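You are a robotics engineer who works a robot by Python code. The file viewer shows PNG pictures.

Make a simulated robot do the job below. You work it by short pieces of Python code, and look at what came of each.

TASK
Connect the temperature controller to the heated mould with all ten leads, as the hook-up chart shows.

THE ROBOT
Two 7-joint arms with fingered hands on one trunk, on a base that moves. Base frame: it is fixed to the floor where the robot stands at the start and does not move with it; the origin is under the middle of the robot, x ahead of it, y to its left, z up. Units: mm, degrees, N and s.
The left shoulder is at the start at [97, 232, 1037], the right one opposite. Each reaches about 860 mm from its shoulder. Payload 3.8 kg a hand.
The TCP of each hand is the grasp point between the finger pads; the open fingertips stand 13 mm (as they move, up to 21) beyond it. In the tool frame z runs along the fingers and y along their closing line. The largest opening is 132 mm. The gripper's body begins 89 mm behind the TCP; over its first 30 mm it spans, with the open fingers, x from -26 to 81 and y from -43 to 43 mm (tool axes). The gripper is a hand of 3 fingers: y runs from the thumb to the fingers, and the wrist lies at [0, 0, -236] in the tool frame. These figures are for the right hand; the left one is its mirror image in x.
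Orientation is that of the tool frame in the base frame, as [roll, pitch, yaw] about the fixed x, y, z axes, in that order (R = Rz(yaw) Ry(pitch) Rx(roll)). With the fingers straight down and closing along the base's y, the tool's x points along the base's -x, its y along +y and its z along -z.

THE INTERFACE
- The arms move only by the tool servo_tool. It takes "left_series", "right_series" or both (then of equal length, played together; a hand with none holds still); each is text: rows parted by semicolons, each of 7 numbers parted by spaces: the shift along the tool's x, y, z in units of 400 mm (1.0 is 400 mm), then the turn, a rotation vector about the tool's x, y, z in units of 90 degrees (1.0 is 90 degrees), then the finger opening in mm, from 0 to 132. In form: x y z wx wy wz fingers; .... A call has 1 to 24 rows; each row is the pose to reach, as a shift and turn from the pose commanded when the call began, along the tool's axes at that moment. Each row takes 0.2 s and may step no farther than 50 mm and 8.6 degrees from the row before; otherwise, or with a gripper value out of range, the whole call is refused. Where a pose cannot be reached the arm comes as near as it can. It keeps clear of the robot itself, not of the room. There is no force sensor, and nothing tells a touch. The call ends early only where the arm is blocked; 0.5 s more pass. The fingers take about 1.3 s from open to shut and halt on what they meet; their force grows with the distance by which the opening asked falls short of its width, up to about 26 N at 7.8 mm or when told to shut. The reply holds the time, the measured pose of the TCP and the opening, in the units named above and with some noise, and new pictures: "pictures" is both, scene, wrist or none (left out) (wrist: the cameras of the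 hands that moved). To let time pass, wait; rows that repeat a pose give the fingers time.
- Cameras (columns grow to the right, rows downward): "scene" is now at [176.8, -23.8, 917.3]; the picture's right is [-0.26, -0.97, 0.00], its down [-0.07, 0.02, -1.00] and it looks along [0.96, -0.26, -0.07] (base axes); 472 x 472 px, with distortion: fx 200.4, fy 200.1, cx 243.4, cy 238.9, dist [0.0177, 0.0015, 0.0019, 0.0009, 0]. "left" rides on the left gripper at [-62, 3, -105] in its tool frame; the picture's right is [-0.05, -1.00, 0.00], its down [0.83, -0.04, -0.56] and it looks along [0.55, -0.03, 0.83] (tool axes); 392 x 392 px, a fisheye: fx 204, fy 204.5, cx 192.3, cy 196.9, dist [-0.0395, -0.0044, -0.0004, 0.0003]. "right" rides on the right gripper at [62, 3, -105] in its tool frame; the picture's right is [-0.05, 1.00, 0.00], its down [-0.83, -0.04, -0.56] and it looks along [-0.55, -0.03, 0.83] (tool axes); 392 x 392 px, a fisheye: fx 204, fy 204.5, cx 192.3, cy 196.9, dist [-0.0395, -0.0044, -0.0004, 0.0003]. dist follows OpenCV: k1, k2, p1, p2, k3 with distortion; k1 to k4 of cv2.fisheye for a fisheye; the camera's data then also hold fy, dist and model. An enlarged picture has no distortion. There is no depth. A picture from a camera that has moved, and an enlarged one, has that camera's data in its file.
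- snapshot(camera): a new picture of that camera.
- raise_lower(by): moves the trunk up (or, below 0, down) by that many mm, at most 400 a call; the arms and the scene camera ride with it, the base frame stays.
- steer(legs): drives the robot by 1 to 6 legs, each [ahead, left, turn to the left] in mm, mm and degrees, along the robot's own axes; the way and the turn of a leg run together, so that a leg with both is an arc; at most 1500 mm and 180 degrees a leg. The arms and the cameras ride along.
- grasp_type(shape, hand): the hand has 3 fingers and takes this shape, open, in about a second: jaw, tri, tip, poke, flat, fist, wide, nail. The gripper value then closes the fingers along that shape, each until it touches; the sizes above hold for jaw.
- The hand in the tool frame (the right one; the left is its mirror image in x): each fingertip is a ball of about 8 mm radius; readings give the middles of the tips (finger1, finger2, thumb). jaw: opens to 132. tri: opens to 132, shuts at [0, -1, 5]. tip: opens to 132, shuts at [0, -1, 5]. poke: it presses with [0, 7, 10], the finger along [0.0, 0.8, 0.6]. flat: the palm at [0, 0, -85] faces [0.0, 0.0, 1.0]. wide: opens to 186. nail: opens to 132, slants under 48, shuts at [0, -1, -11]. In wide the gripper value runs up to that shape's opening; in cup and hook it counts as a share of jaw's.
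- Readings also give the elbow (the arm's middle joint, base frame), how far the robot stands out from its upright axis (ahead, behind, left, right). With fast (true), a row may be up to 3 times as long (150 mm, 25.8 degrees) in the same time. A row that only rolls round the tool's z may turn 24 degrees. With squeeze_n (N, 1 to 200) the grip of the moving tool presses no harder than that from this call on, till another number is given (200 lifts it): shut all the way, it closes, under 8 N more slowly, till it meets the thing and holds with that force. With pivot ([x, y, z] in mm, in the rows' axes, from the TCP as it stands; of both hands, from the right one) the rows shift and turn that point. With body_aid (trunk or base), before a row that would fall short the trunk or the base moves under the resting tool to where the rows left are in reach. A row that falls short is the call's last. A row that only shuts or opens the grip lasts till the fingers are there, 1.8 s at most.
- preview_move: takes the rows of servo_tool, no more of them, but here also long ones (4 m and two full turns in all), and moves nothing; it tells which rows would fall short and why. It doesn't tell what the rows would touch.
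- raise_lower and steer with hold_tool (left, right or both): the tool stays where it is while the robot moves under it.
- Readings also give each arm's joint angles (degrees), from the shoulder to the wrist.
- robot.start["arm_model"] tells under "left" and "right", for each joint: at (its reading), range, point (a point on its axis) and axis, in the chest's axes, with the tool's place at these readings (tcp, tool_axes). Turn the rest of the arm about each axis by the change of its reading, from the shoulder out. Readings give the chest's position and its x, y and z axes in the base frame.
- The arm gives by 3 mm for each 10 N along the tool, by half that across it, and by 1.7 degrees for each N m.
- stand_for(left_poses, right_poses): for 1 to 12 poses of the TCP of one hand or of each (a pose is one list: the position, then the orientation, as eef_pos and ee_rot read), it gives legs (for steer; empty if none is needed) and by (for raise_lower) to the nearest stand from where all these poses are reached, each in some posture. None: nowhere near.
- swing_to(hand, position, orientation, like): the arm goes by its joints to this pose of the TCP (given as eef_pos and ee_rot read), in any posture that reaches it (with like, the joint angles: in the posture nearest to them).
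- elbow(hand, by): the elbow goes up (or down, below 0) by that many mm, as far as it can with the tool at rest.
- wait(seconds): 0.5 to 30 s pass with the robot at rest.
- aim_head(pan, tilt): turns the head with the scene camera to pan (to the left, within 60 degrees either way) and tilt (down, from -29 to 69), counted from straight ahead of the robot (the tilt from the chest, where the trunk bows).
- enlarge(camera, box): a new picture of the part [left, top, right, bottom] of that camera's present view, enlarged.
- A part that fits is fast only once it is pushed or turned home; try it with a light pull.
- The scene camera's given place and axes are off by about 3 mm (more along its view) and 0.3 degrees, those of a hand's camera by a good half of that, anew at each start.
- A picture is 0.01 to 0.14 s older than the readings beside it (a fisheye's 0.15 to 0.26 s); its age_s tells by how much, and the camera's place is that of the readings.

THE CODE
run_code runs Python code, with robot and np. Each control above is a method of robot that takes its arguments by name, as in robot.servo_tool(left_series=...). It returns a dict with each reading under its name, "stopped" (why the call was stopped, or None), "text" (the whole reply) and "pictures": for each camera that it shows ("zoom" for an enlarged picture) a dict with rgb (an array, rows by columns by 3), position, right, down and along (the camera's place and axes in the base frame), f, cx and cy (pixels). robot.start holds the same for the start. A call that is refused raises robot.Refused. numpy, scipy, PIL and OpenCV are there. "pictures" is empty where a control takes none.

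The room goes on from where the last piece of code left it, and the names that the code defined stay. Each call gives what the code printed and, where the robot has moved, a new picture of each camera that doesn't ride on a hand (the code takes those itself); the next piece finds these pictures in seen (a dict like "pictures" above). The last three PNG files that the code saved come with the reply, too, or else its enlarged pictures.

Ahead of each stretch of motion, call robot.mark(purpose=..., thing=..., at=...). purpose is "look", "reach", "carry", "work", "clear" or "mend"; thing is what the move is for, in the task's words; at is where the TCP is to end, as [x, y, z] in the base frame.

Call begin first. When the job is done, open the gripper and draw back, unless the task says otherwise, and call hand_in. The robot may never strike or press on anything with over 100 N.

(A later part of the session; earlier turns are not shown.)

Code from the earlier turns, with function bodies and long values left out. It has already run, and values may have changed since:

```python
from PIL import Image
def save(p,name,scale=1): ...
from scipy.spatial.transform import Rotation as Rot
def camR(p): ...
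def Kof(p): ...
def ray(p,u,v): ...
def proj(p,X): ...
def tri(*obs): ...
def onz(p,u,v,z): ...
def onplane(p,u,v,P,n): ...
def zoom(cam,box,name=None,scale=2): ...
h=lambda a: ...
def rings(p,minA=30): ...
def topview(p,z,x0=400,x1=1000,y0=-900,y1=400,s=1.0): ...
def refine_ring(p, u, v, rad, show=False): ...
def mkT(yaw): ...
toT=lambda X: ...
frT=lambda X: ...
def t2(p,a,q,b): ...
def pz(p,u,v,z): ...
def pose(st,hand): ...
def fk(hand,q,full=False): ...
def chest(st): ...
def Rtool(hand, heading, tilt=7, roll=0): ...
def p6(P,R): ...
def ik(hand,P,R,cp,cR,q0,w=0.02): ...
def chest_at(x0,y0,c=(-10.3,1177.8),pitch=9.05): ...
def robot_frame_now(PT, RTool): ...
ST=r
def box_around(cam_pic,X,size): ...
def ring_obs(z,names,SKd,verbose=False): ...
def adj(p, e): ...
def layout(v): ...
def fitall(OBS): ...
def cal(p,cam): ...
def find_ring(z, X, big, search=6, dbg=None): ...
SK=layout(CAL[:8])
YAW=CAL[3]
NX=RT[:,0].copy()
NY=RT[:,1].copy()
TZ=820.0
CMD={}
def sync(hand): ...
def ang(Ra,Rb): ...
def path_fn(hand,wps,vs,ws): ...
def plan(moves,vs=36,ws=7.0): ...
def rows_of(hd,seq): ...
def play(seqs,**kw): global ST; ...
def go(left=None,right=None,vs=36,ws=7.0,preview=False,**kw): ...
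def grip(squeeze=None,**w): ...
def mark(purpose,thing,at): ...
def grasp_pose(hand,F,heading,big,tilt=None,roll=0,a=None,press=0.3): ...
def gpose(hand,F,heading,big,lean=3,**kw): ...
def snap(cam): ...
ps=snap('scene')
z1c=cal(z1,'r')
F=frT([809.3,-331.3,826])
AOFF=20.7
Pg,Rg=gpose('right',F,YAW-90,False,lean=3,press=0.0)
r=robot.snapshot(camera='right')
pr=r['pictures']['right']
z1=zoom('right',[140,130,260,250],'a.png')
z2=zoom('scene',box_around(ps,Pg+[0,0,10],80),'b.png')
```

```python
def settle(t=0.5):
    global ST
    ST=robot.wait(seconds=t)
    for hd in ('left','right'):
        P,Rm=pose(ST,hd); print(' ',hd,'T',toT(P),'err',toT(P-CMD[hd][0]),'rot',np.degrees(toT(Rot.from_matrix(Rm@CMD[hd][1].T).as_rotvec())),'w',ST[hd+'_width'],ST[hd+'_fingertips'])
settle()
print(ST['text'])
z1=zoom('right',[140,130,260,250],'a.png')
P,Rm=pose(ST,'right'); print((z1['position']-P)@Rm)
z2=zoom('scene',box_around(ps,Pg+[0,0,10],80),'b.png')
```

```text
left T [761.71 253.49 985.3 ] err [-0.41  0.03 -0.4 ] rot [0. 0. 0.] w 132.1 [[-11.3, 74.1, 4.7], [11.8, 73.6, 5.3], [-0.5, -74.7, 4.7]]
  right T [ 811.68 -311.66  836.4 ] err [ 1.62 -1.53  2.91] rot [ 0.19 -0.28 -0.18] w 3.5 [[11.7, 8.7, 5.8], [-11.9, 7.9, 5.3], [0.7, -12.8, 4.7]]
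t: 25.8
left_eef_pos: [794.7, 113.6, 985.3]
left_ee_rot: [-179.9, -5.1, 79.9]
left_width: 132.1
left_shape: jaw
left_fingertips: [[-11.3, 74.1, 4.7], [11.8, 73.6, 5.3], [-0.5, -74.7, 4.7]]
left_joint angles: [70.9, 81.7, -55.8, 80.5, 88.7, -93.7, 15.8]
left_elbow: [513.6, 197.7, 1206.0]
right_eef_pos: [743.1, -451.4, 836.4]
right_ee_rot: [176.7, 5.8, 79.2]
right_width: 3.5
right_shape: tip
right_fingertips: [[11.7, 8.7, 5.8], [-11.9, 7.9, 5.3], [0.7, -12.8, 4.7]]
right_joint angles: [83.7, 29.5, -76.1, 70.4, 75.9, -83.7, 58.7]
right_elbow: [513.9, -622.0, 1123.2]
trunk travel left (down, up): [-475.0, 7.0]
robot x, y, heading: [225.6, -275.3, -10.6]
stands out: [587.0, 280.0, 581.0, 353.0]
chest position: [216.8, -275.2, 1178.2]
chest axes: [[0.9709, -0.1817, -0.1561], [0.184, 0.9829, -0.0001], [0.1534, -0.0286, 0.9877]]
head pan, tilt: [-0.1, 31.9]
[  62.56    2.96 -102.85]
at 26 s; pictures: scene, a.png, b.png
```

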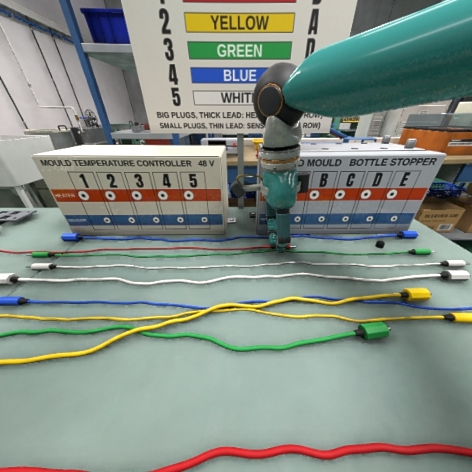

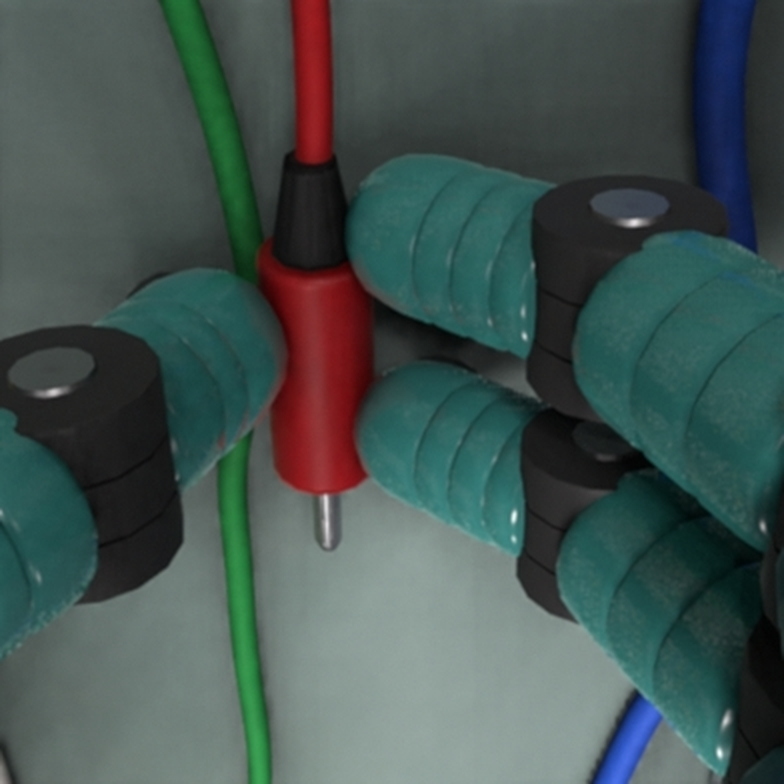

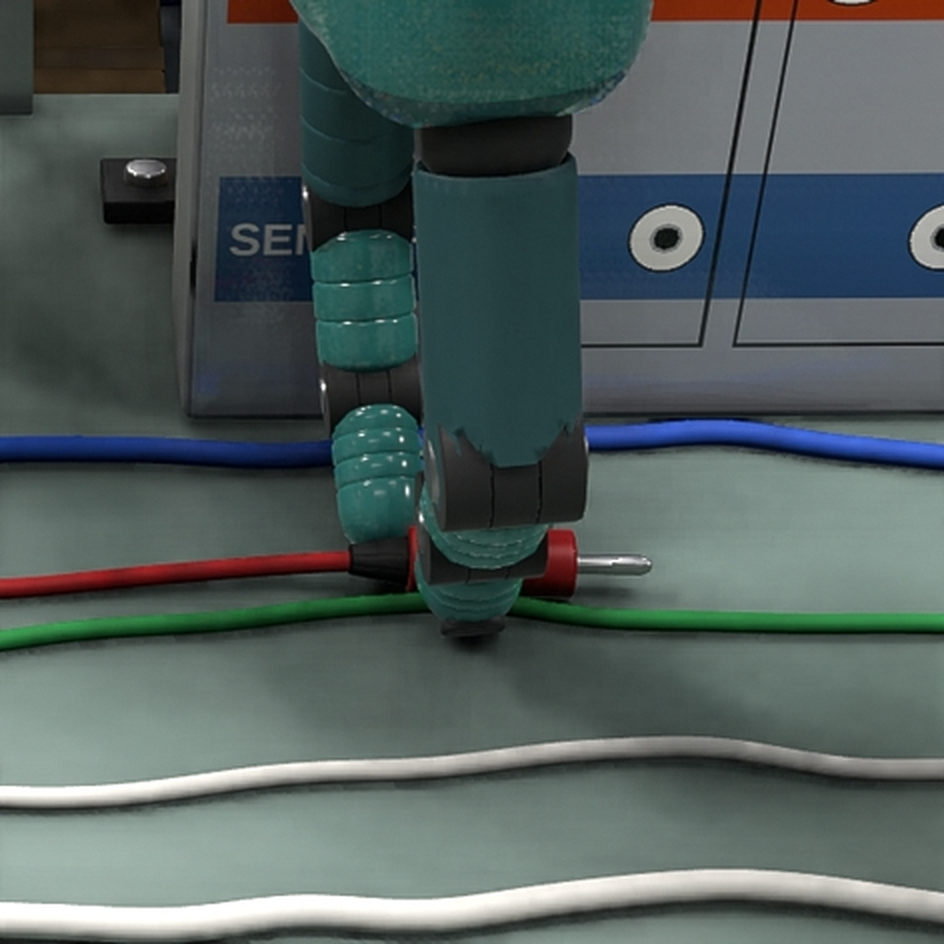

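```python
mark('carry','right plug of the thin red lead',SK['SB']-NX*21+[0,0,10])
P,Rm=CMD['right']
go(right=[(P+frT([-4,0,30]),Rm,0,9)])
settle()
z1=zoom('right',[140,130,260,250],'a.png')
z2=zoom('scene',box_around(ps,Pg+[0,0,25],80),'b.png')
```

```text
right n 4 t 27.1 T [ 806.44 -310.78  862.8 ] err [ 0.38 -0.65 -0.69] rot [-0.01 -0.18 -0.19] w 0.1
  left T [762.12 253.46 985.9 ] err [0.  0.  0.2] rot [0. 0. 0.] w 132.1 [[-11.3, 74.1, 4.7], [11.8, 73.6, 5.3], [-0.5, -74.7, 4.7]]
  right T [ 806.36 -310.9   863.1 ] err [ 0.3  -0.77 -0.39] rot [-0.01 -0.18 -0.19] w 0.1 [[12.0, 1.6, 4.2], [-11.8, 2.1, 4.4], [0.1, -5.6, 2.2]]
at 28 s; pictures: scene, a.png, b.png
```

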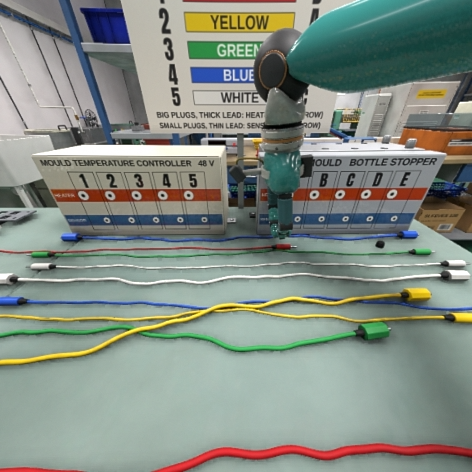

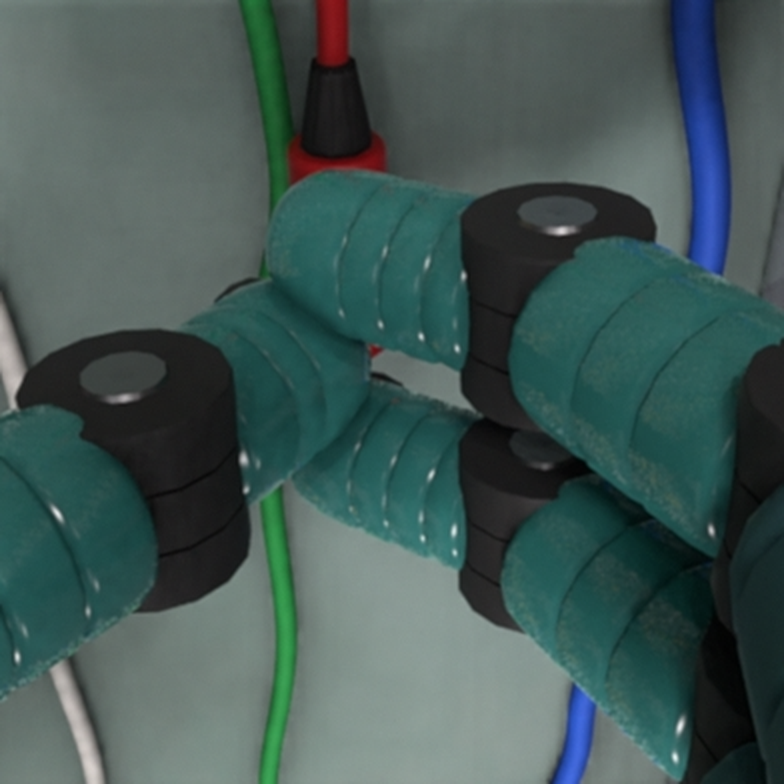

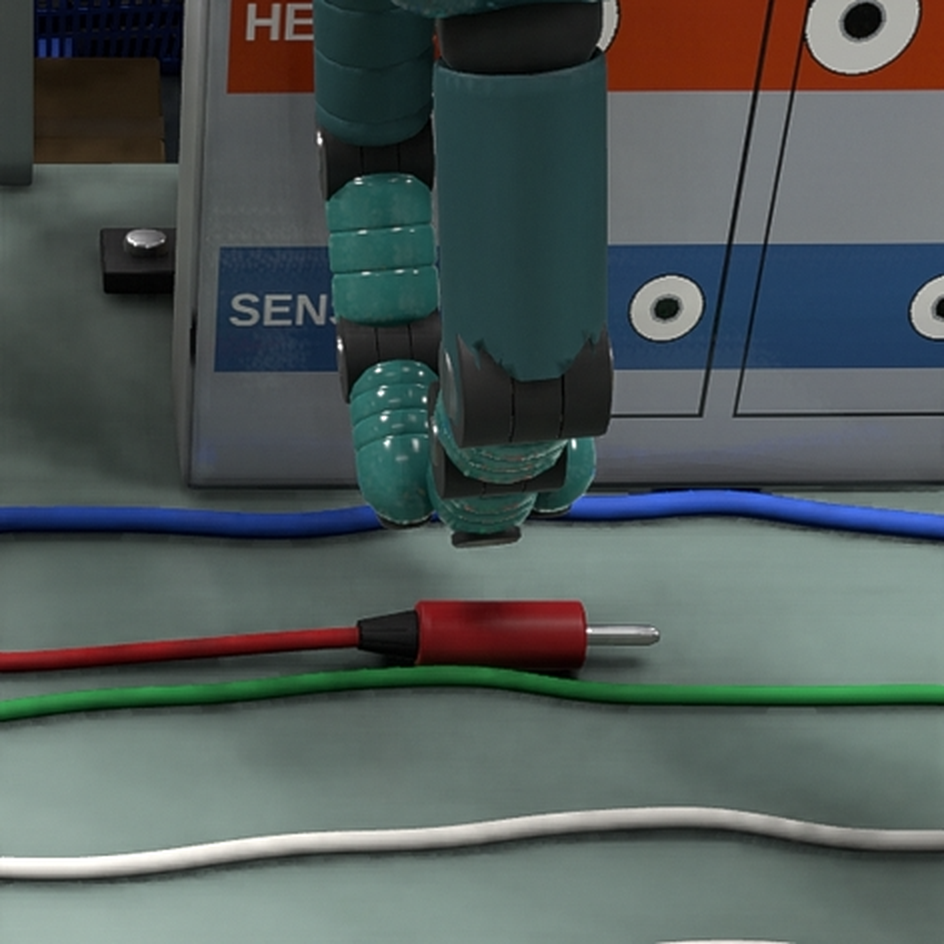

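```python
mark('reach','left plug of the thin red lead',ST['left_eef_pos'])
ST=robot.grasp_type(shape='nail',hand='left'); sync('left')
grip(left=24); settle()
pl=snap('left'); save(pl,'a.png',2)
zl=zoom('left',[120,120,270,270],'b.png')
```

```text
left n 1 t 31.2 T [762.14 253.36 985.7 ] err [ 0.   0.  -0.1] rot [0. 0. 0.] w 24.1
  left T [762.14 253.36 985.7 ] err [ 0.   0.  -0.1] rot [0. 0. 0.] w 24.0 [[-12.2, 20.2, -10.8], [12.1, 19.8, -11.0], [-0.8, -22.4, -11.7]]
  right T [ 806.26 -310.92  862.8 ] err [ 0.2  -0.79 -0.69] rot [-0.01 -0.08 -0.2 ] w 0.1 [[12.0, 1.6, 4.2], [-11.8, 2.1, 4.4], [0.1, -5.6, 2.2]]
at 32 s; pictures: scene, a.png, b.png
```

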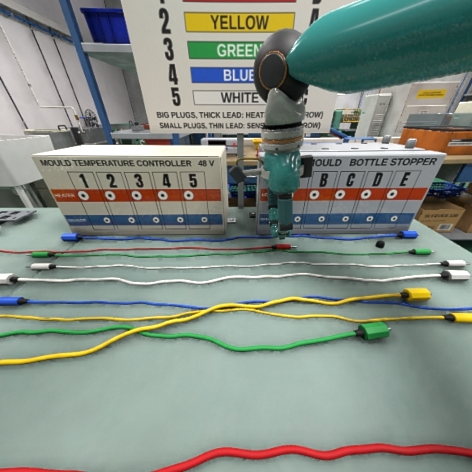

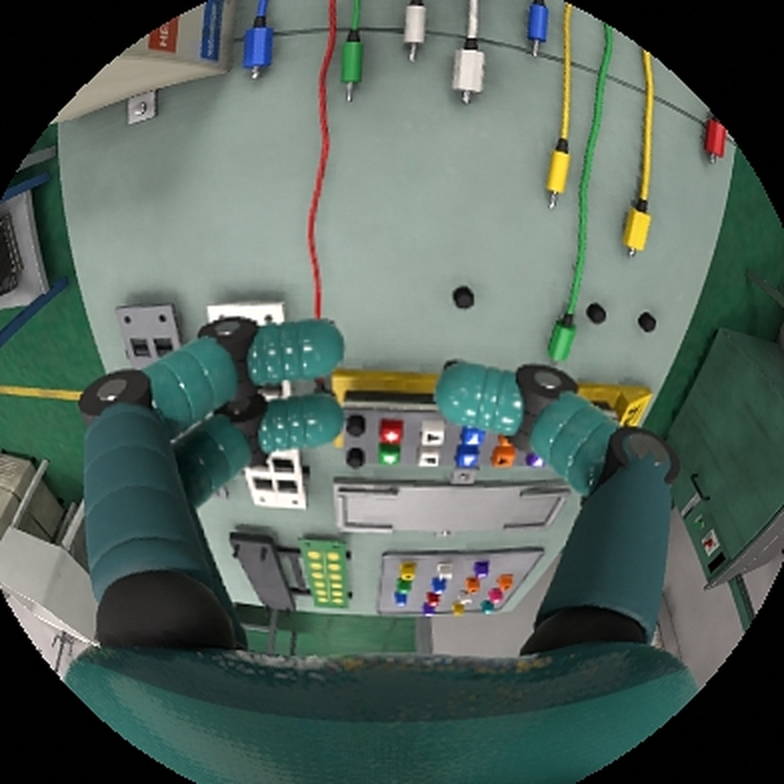

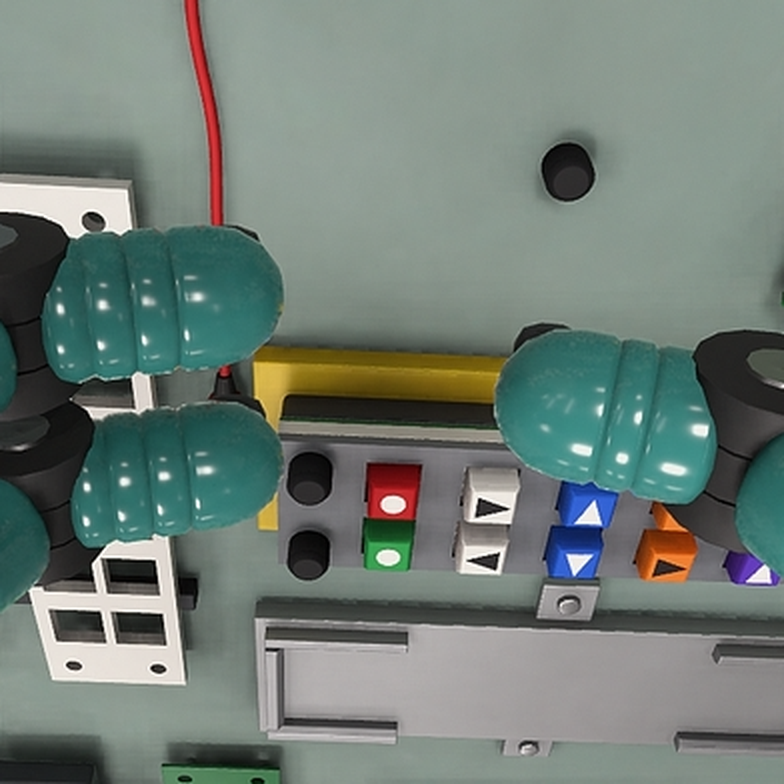

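```python
P,R=pose(ST,'left'); plc=cal(pl,'l')
for nm,(u,v),x in (('f DIP',(228,327),-21.5),('f PIP',(112,388),-23),('t IP',(543,376),-10),('t MCP',(646,452),-11.5)):
    X=onplane(plc,h(u),h(v),P+R[:,0]*x,R[:,0]); print(nm,(X-P)@R)
zlc=cal(zl,'l')
for nm,(u,v),x in (('f nail corner',(256,232),-17.7),('t nail corner',(519,330),-4.7),('t nail outer',(570,326),-4.7),('f tip',(284,295),-12.2),('t tip',(495,395),0.8)):
    X=onplane(zlc,h(u),h(v),P+R[:,0]*x,R[:,0]); print(nm,(X-P)@R)
P,R=pose(ST,'right'); z1c=cal(z1,'r'); z2c=cal(z2,'s')
for nm,(u,v),x in (('t nail outer',(215,298),5.6),('t nail inner',(250,280),5.6)):
    X=onplane(z1c,h(u),h(v),P+R[:,0]*x,R[:,0]); print(nm,(X-P)@R, proj(z2c,X)*2)
for yy in (-14,-10,-6): print([ (onplane(z2c,h(u),h(v),P+R[:,1]*yy,R[:,1])-P)@R for u,v in ((453,533),(454,546),(520,541))])
print('rear finger',[ (onplane(z2c,h(u),h(v),P+R[:,1]*2,R[:,1])-P)@R for u,v in ((357,480),(430,480),(400,521),(402,527))])
crop=Image.fromarray(z2['rgb']).crop((160,200,310,300)).resize((1200,800),Image.LANCZOS); crop.save('a.png')
zq=zoom('right',[145,145,211,211],'b.png')
```

```text
f DIP [-21.5   41.18 -16.11]
f PIP [-23.    56.87 -47.31]
t IP [-10.   -41.68 -13.26]
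t MCP [-11.5  -57.65 -46.81]
f nail corner [-17.7   15.64  -3.48]
t nail corner [ -4.7  -16.45   0.12]
t nail outer [ -4.7  -23.13   1.78]
f tip [-12.2   12.12  -7.9 ]
t tip [  0.8  -13.43  -6.52]
t nail outer [  5.6  -11.96   5.23] [451.48 525.66]
t nail inner [ 5.6  -8.67  8.91] [448.42 532.63]
[array([  5.75, -14.  ,   5.12]), array([  5.6 , -14.  ,   7.69]), array([ -4.9 , -14.  ,   7.87])]
[array([  5.14, -10.  ,   8.  ]), array([  4.99, -10.  ,  10.6 ]), array([ -5.65, -10.  ,  10.79])]
[array([ 4.53, -6.  , 10.88]), array([ 4.38, -6.  , 13.52]), array([-6.4, -6. , 13.7])]
rear finger [array([19.06,  2.  ,  4.16]), array([7.07, 2.  , 5.49]), array([12.12,  2.  , 13.2 ]), array([11.81,  2.  , 14.46])]
at 32 s; pictures: a.png, b.png
```

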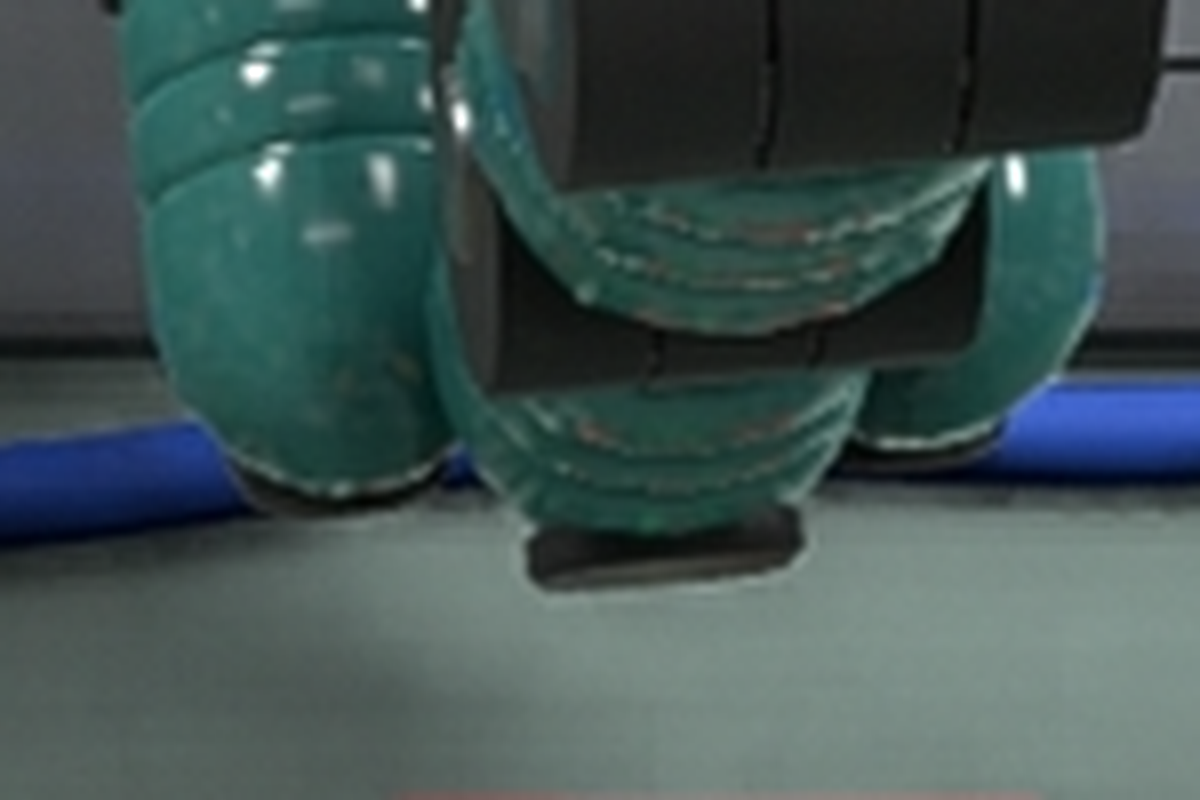

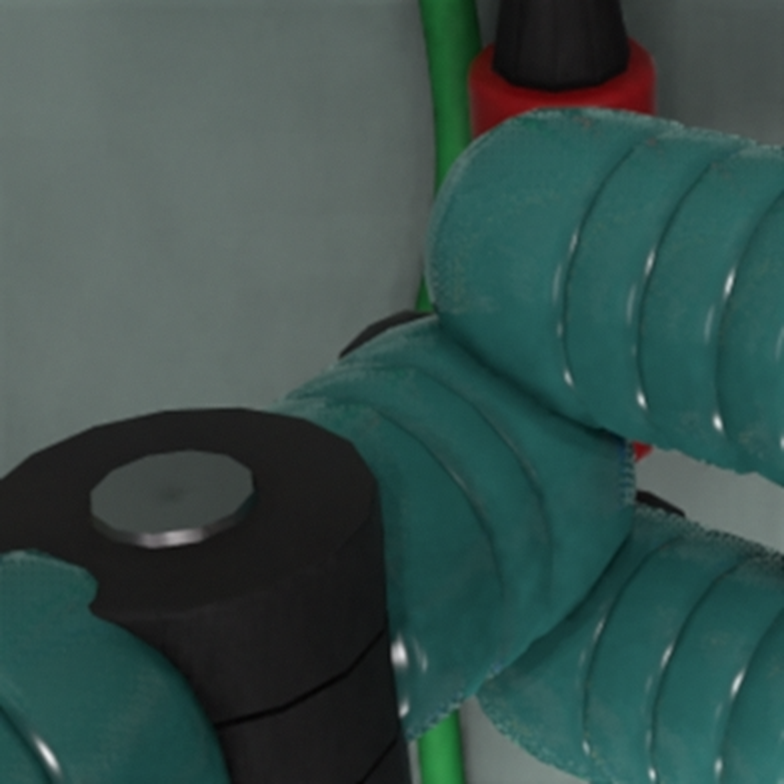

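```python
ST=robot.grasp_type(shape='jaw',hand='left'); sync('left')
grip(left=24); settle()
pl=snap('left'); save(pl,'a.png',2)
zl=zoom('left',[120,120,270,270],'b.png')
```

```text
left n 1 t 35.1 T [762.14 253.36 985.6 ] err [0. 0. 0.] rot [0. 0. 0.] w 22.9
  left T [762.14 253.36 985.6 ] err [0. 0. 0.] rot [0. 0. 0.] w 23.0 [[-11.4, 19.1, 4.4], [11.5, 18.9, 5.4], [0.1, -21.7, 4.4]]
  right T [ 806.26 -310.92  862.8 ] err [ 0.2  -0.79 -0.69] rot [-0.01 -0.08 -0.2 ] w 0.1 [[12.0, 1.6, 4.2], [-11.8, 2.1, 4.4], [0.1, -5.6, 2.2]]
at 36 s; pictures: scene, a.png, b.png
```

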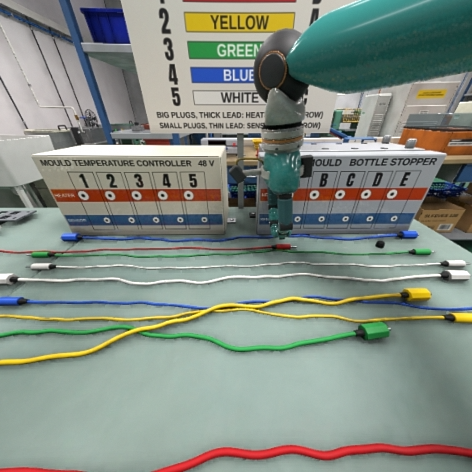

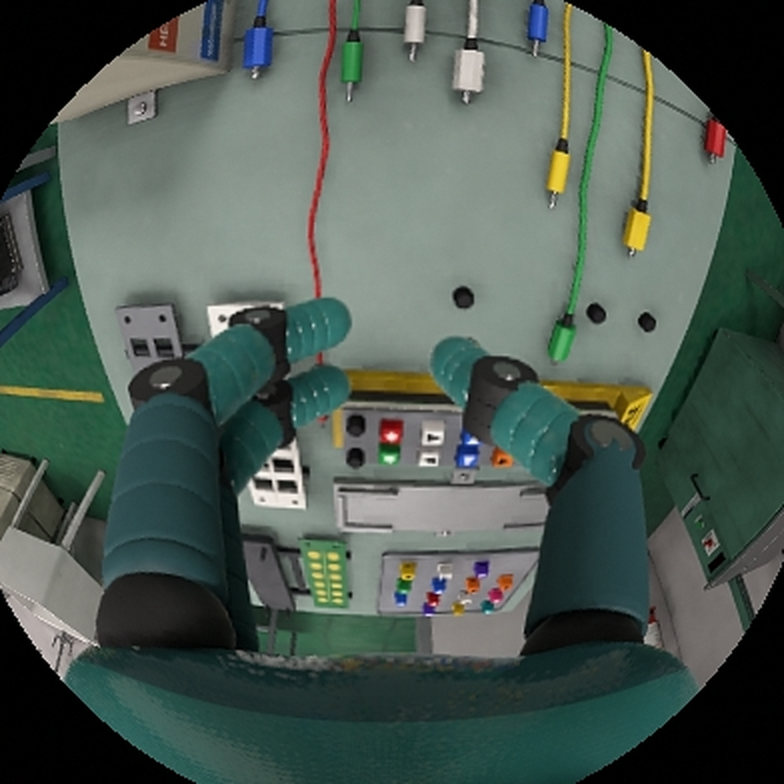

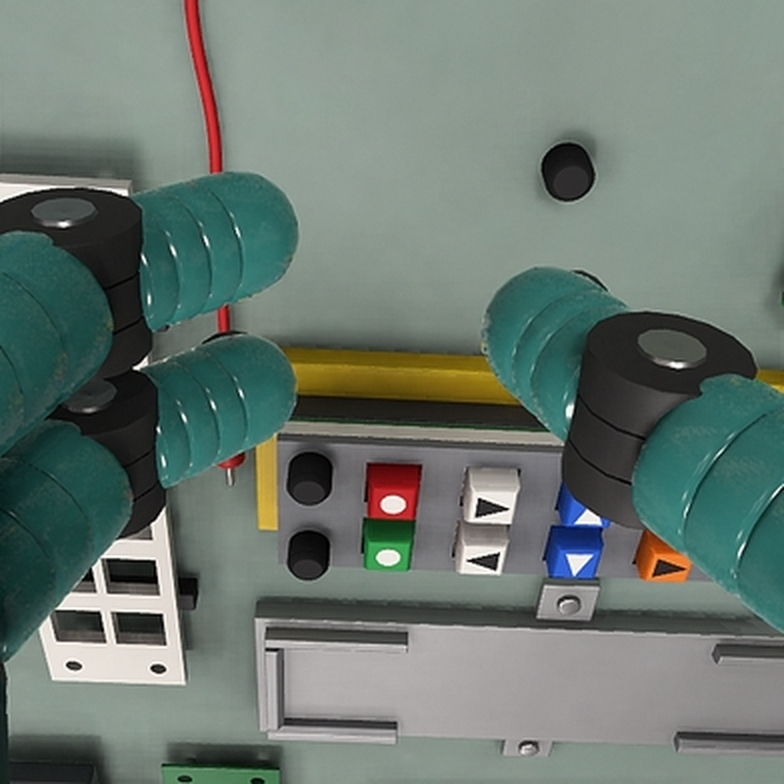

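```python
ps=snap('scene'); z2=zoom('scene',box_around(ps,frT([809,-315,840]),80),'b.png'); z2c=cal(z2,'s')
uv=proj(z2c,frT([[809,-345,826],[809,-293,826]]))*2; print(uv)
zq=zoom('right',[140,130,260,250]); 
print(toT(onz(cal(z1,'r'),h(331),h(62),825.7)))
```

```text
[[624.99 536.64]
 [323.44 538.73]]
[ 808.6  -295.26  825.7 ]
at 36 s; pictures: b.png
```

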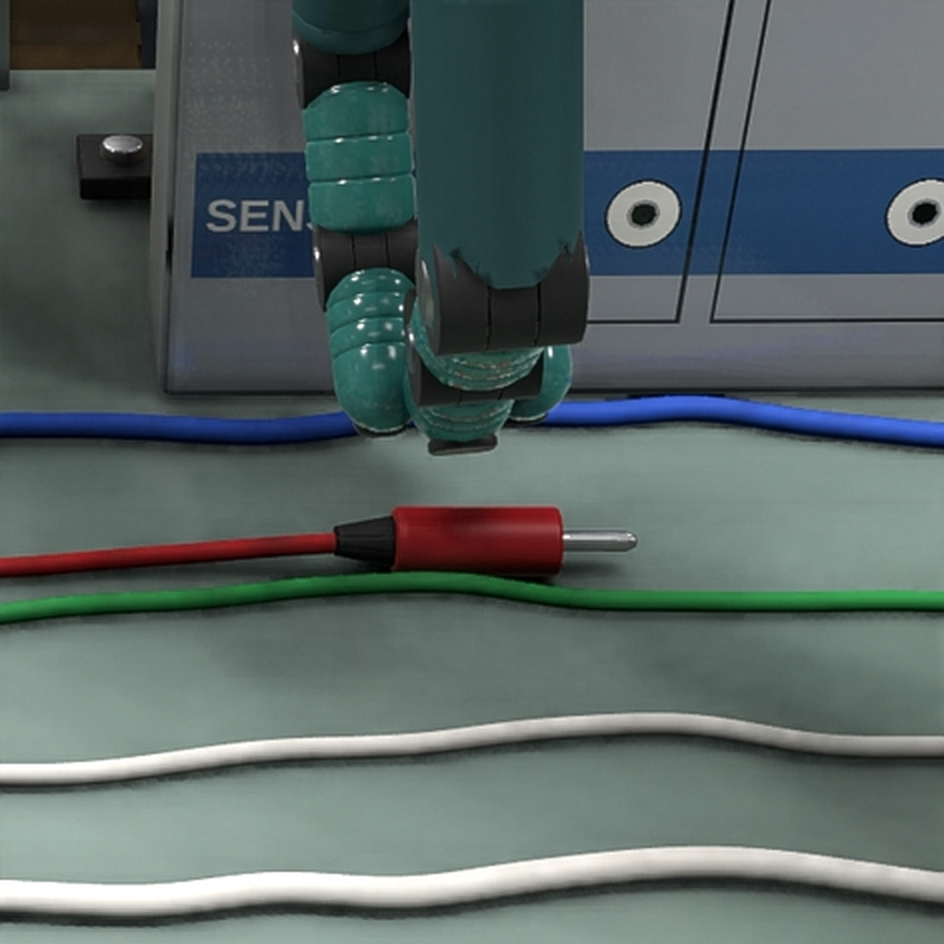

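```python
print([toT(onz(z2c,h(u),h(v),zz)) for u,v,zz in ((637,541,825.8),(335,543,825.6),(440,583,821.5))])
def grasp_pose(hand,F,heading,big,tilt=0,roll=0,a=None,press=1.0):
    a=AOFF if a is None else a
    Rg=Rtool(hand,heading,tilt,roll); f=np.array([np.cos(np.radians(heading)),np.sin(np.radians(heading)),0])
    mid=np.array(F)-f*a
    P=mid-Rg@np.array([0,-1.3,5.0])
    tips=np.array([[12,14,5.5],[-12,14,5.5],[0,-16,4.6]])@Rg.T
    P[2]=TZ+9.7-tips[:,2].min()-press
    return P,Rg
F=frT([808.1,-333.2,826]); AOFF=21.
Pg,Rg=gpose('right',F,YAW-90,False,lean=2,press=1.5); print(toT(Pg))
mark('mend','right plug of the thin red lead',Pg)
go(right=[(Pg+[0,0,20],Rg,21,8),(Pg,Rg,21,8)]); settle()
z1=zoom('right',[140,130,260,250],'a.png')
z2=zoom('scene',box_around(ps,Pg+[0,0,10],80),'b.png')
```

```text
[array([ 808.09, -346.8 ,  825.8 ]), array([ 808.41, -294.86,  825.6 ]), array([ 802.11, -312.28,  821.5 ])]
[ 809.22 -312.2   833.36]
right n 4 t 36.9 T [ 810.89 -311.8   834.5 ] err [1.67 0.4  1.14] rot [ 0.3  -0.1  -0.23] w 21.3
  left T [762.35 252.18 985.8 ] err [ 0.21 -1.18  0.2 ] rot [0. 0. 0.] w 23.0 [[-11.4, 19.1, 4.4], [11.5, 18.9, 5.4], [0.1, -21.7, 4.4]]
  right T [ 810.89 -311.8   834.4 ] err [1.67 0.4  1.04] rot [ 0.3   0.1  -0.23] w 21.6 [[12.4, 18.1, 4.5], [-12.2, 18.5, 5.0], [-0.1, -18.0, 3.7]]
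at 37 s; pictures: scene, a.png, b.png
```

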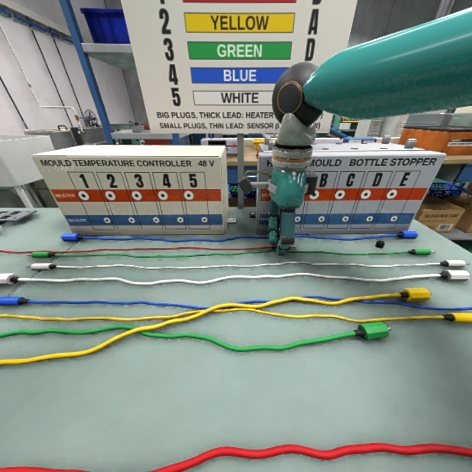

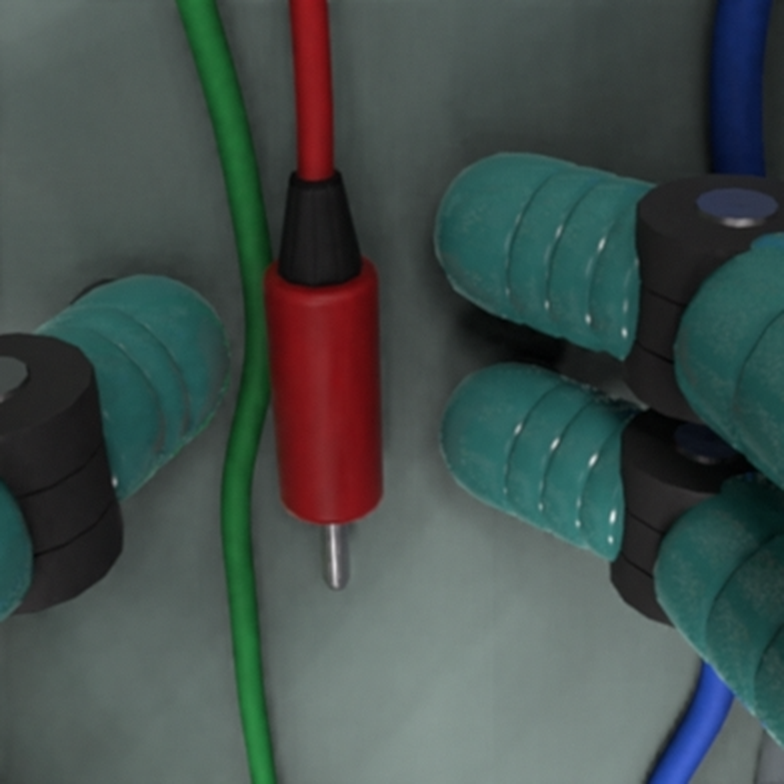

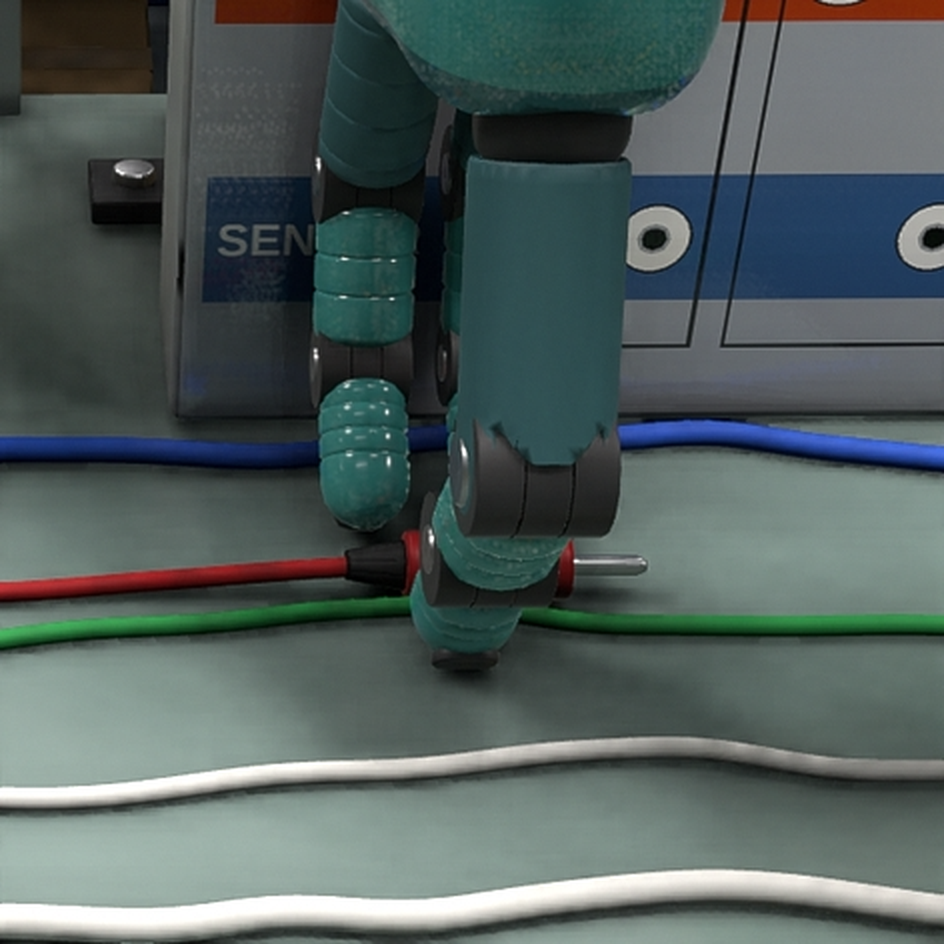

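```python
grip(squeeze=5,right=0); settle()
z1=zoom('right',[140,130,260,250],'a.png')
z2=zoom('scene',box_around(ps,Pg+[0,0,10],80),'b.png')
```

```text
right n 1 t 38.6 T [ 811.14 -311.45  834.4 ] err [1.91 0.75 1.04] rot [ 0.3  -0.1  -0.33] w 5.2
  left T [762.43 252.3  986.3 ] err [ 0.29 -1.06  0.7 ] rot [0. 0. 0.] w 23.0 [[-11.4, 19.1, 4.4], [11.5, 18.9, 5.4], [0.1, -21.7, 4.4]]
  right T [ 811.04 -311.47  834.6 ] err [1.81 0.73 1.24] rot [ 0.3  -0.1  -0.33] w 5.2 [[11.2, 8.1, 5.3], [-12.1, 10.1, 6.6], [-0.5, -13.6, 4.3]]
at 39 s; pictures: scene, a.png, b.png
```

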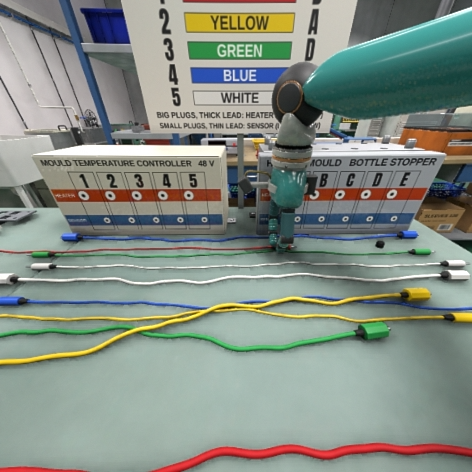

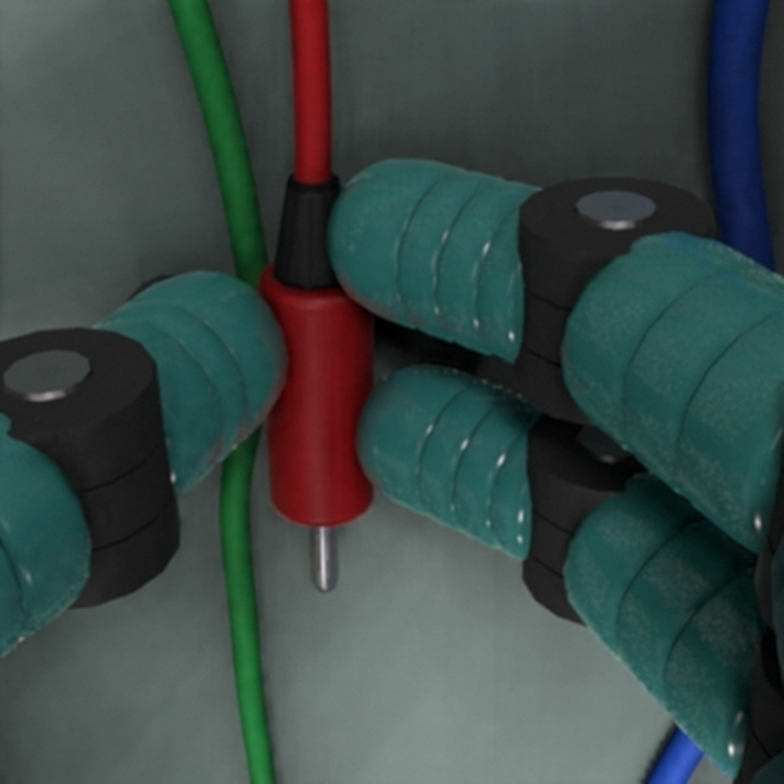

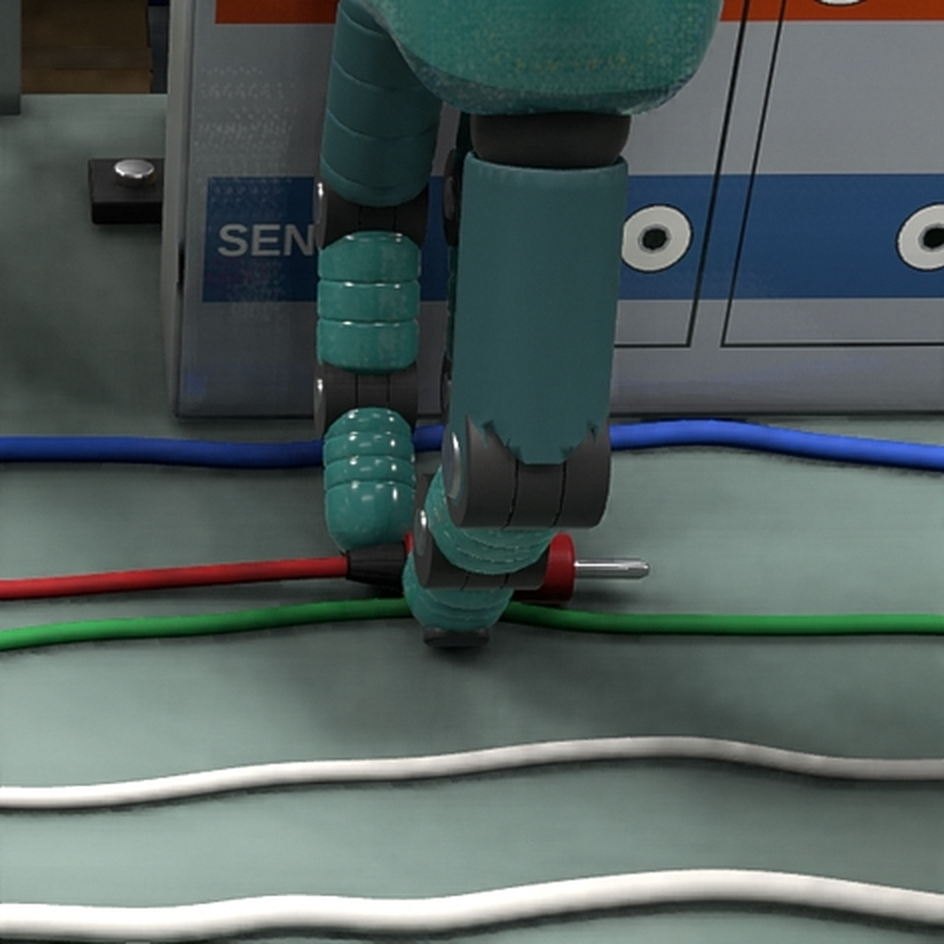

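```python
mark('carry','right plug of the thin red lead',SK['SB']-NX*21+[0,0,10])
P,Rm=CMD['right']
go(right=[(P+frT([-1,0,26]),Rm,0,8)])
settle()
z1=zoom('right',[140,130,260,250],'a.png')
z2=zoom('scene',box_around(ps,Pg+[0,0,20],80),'b.png')
```

```text
right n 4 t 40.3 T [ 809.25 -312.81  858.6 ] err [ 1.02 -0.61 -0.76] rot [ 0.3  -0.2  -0.03] w 4.2
  left T [761.58 253.06 985.3 ] err [-0.55 -0.3  -0.3 ] rot [0. 0. 0.] w 23.0 [[-11.4, 19.1, 4.4], [11.5, 18.9, 5.4], [0.1, -21.7, 4.4]]
  right T [ 809.38 -312.99  858.6 ] err [ 1.16 -0.79 -0.76] rot [ 0.2  -0.2  -0.13] w 4.2 [[11.2, 8.1, 5.3], [-12.1, 10.1, 6.6], [-0.5, -13.1, 3.4]]
at 41 s; pictures: scene, a.png, b.png
```

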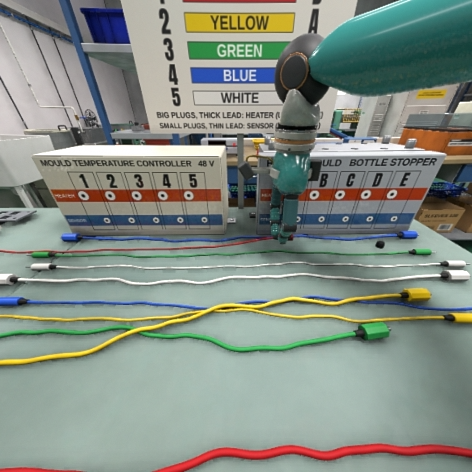

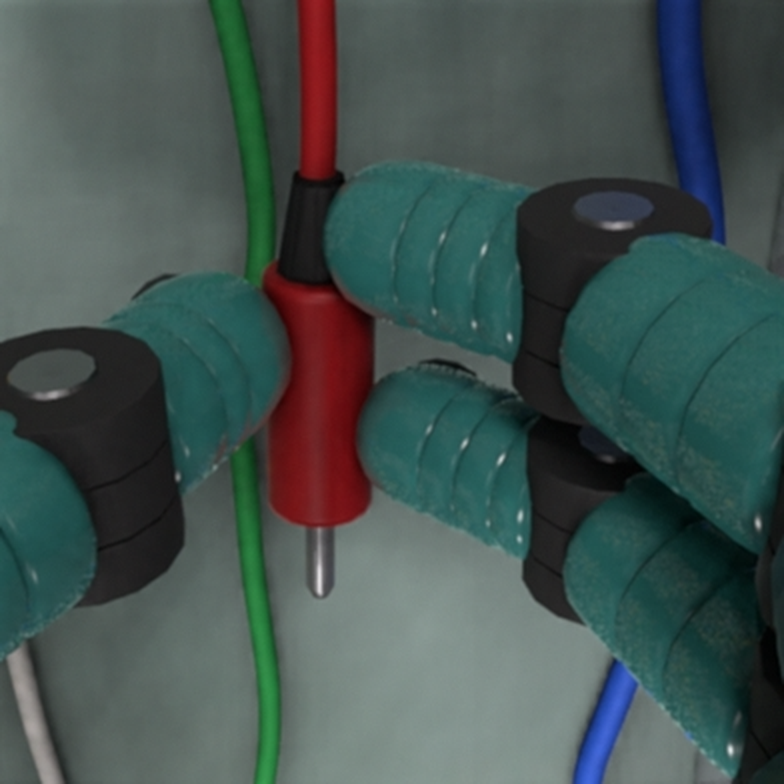

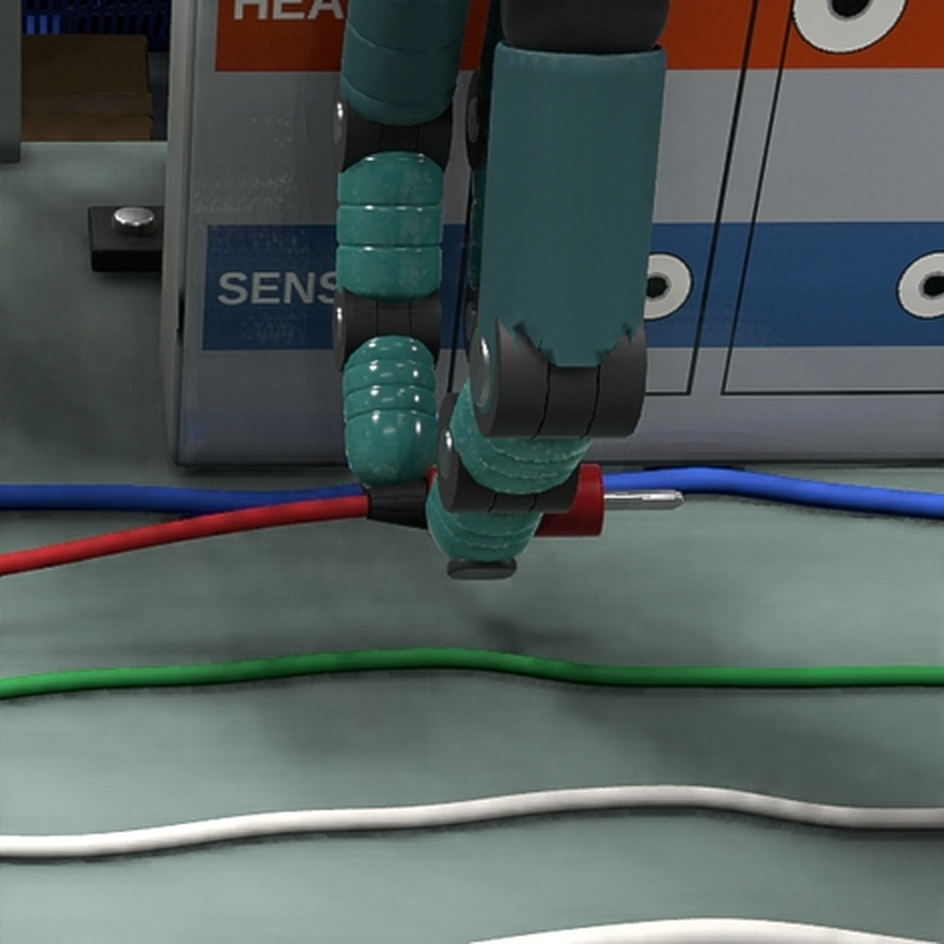

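```python
z1c,z2c=cal(z1,'r'),cal(z2,'s'); P,Rm=pose(ST,'right')
a,ea=tri((z1c,h(320),h(596)),(z2c,h(683),h(498))); b,eb=tri((z1c,h(318),h(178)),(z2c,h(368),h(503)))
print((a-P)@Rm,ea,(b-P)@Rm,eb,np.linalg.norm(a-b))
print(toT(a),toT(b))
# tool-frame position of the fingertips as the hand camera sees them
print(proj(z1c,P+np.array(ST['right_fingertips'])@Rm.T)*2)
print(proj(z2c,P+np.array(ST['right_fingertips'])@Rm.T)*2)
```

```text
[-35.11  -5.32   6.92] [0.0, 0.0] [16.17 -2.46  9.62] [0.1, 0.1] 51.42312412160441
[ 804.26 -348.06  851.35] [ 807.33 -296.79  848.94]
[[428.64 236.24]
 [449.   429.6 ]
 [221.67 360.72]]
[[391.55 446.1 ]
 [525.94 445.94]
 [483.52 506.76]]
at 41 s; pictures: none, as the robot has not moved
```

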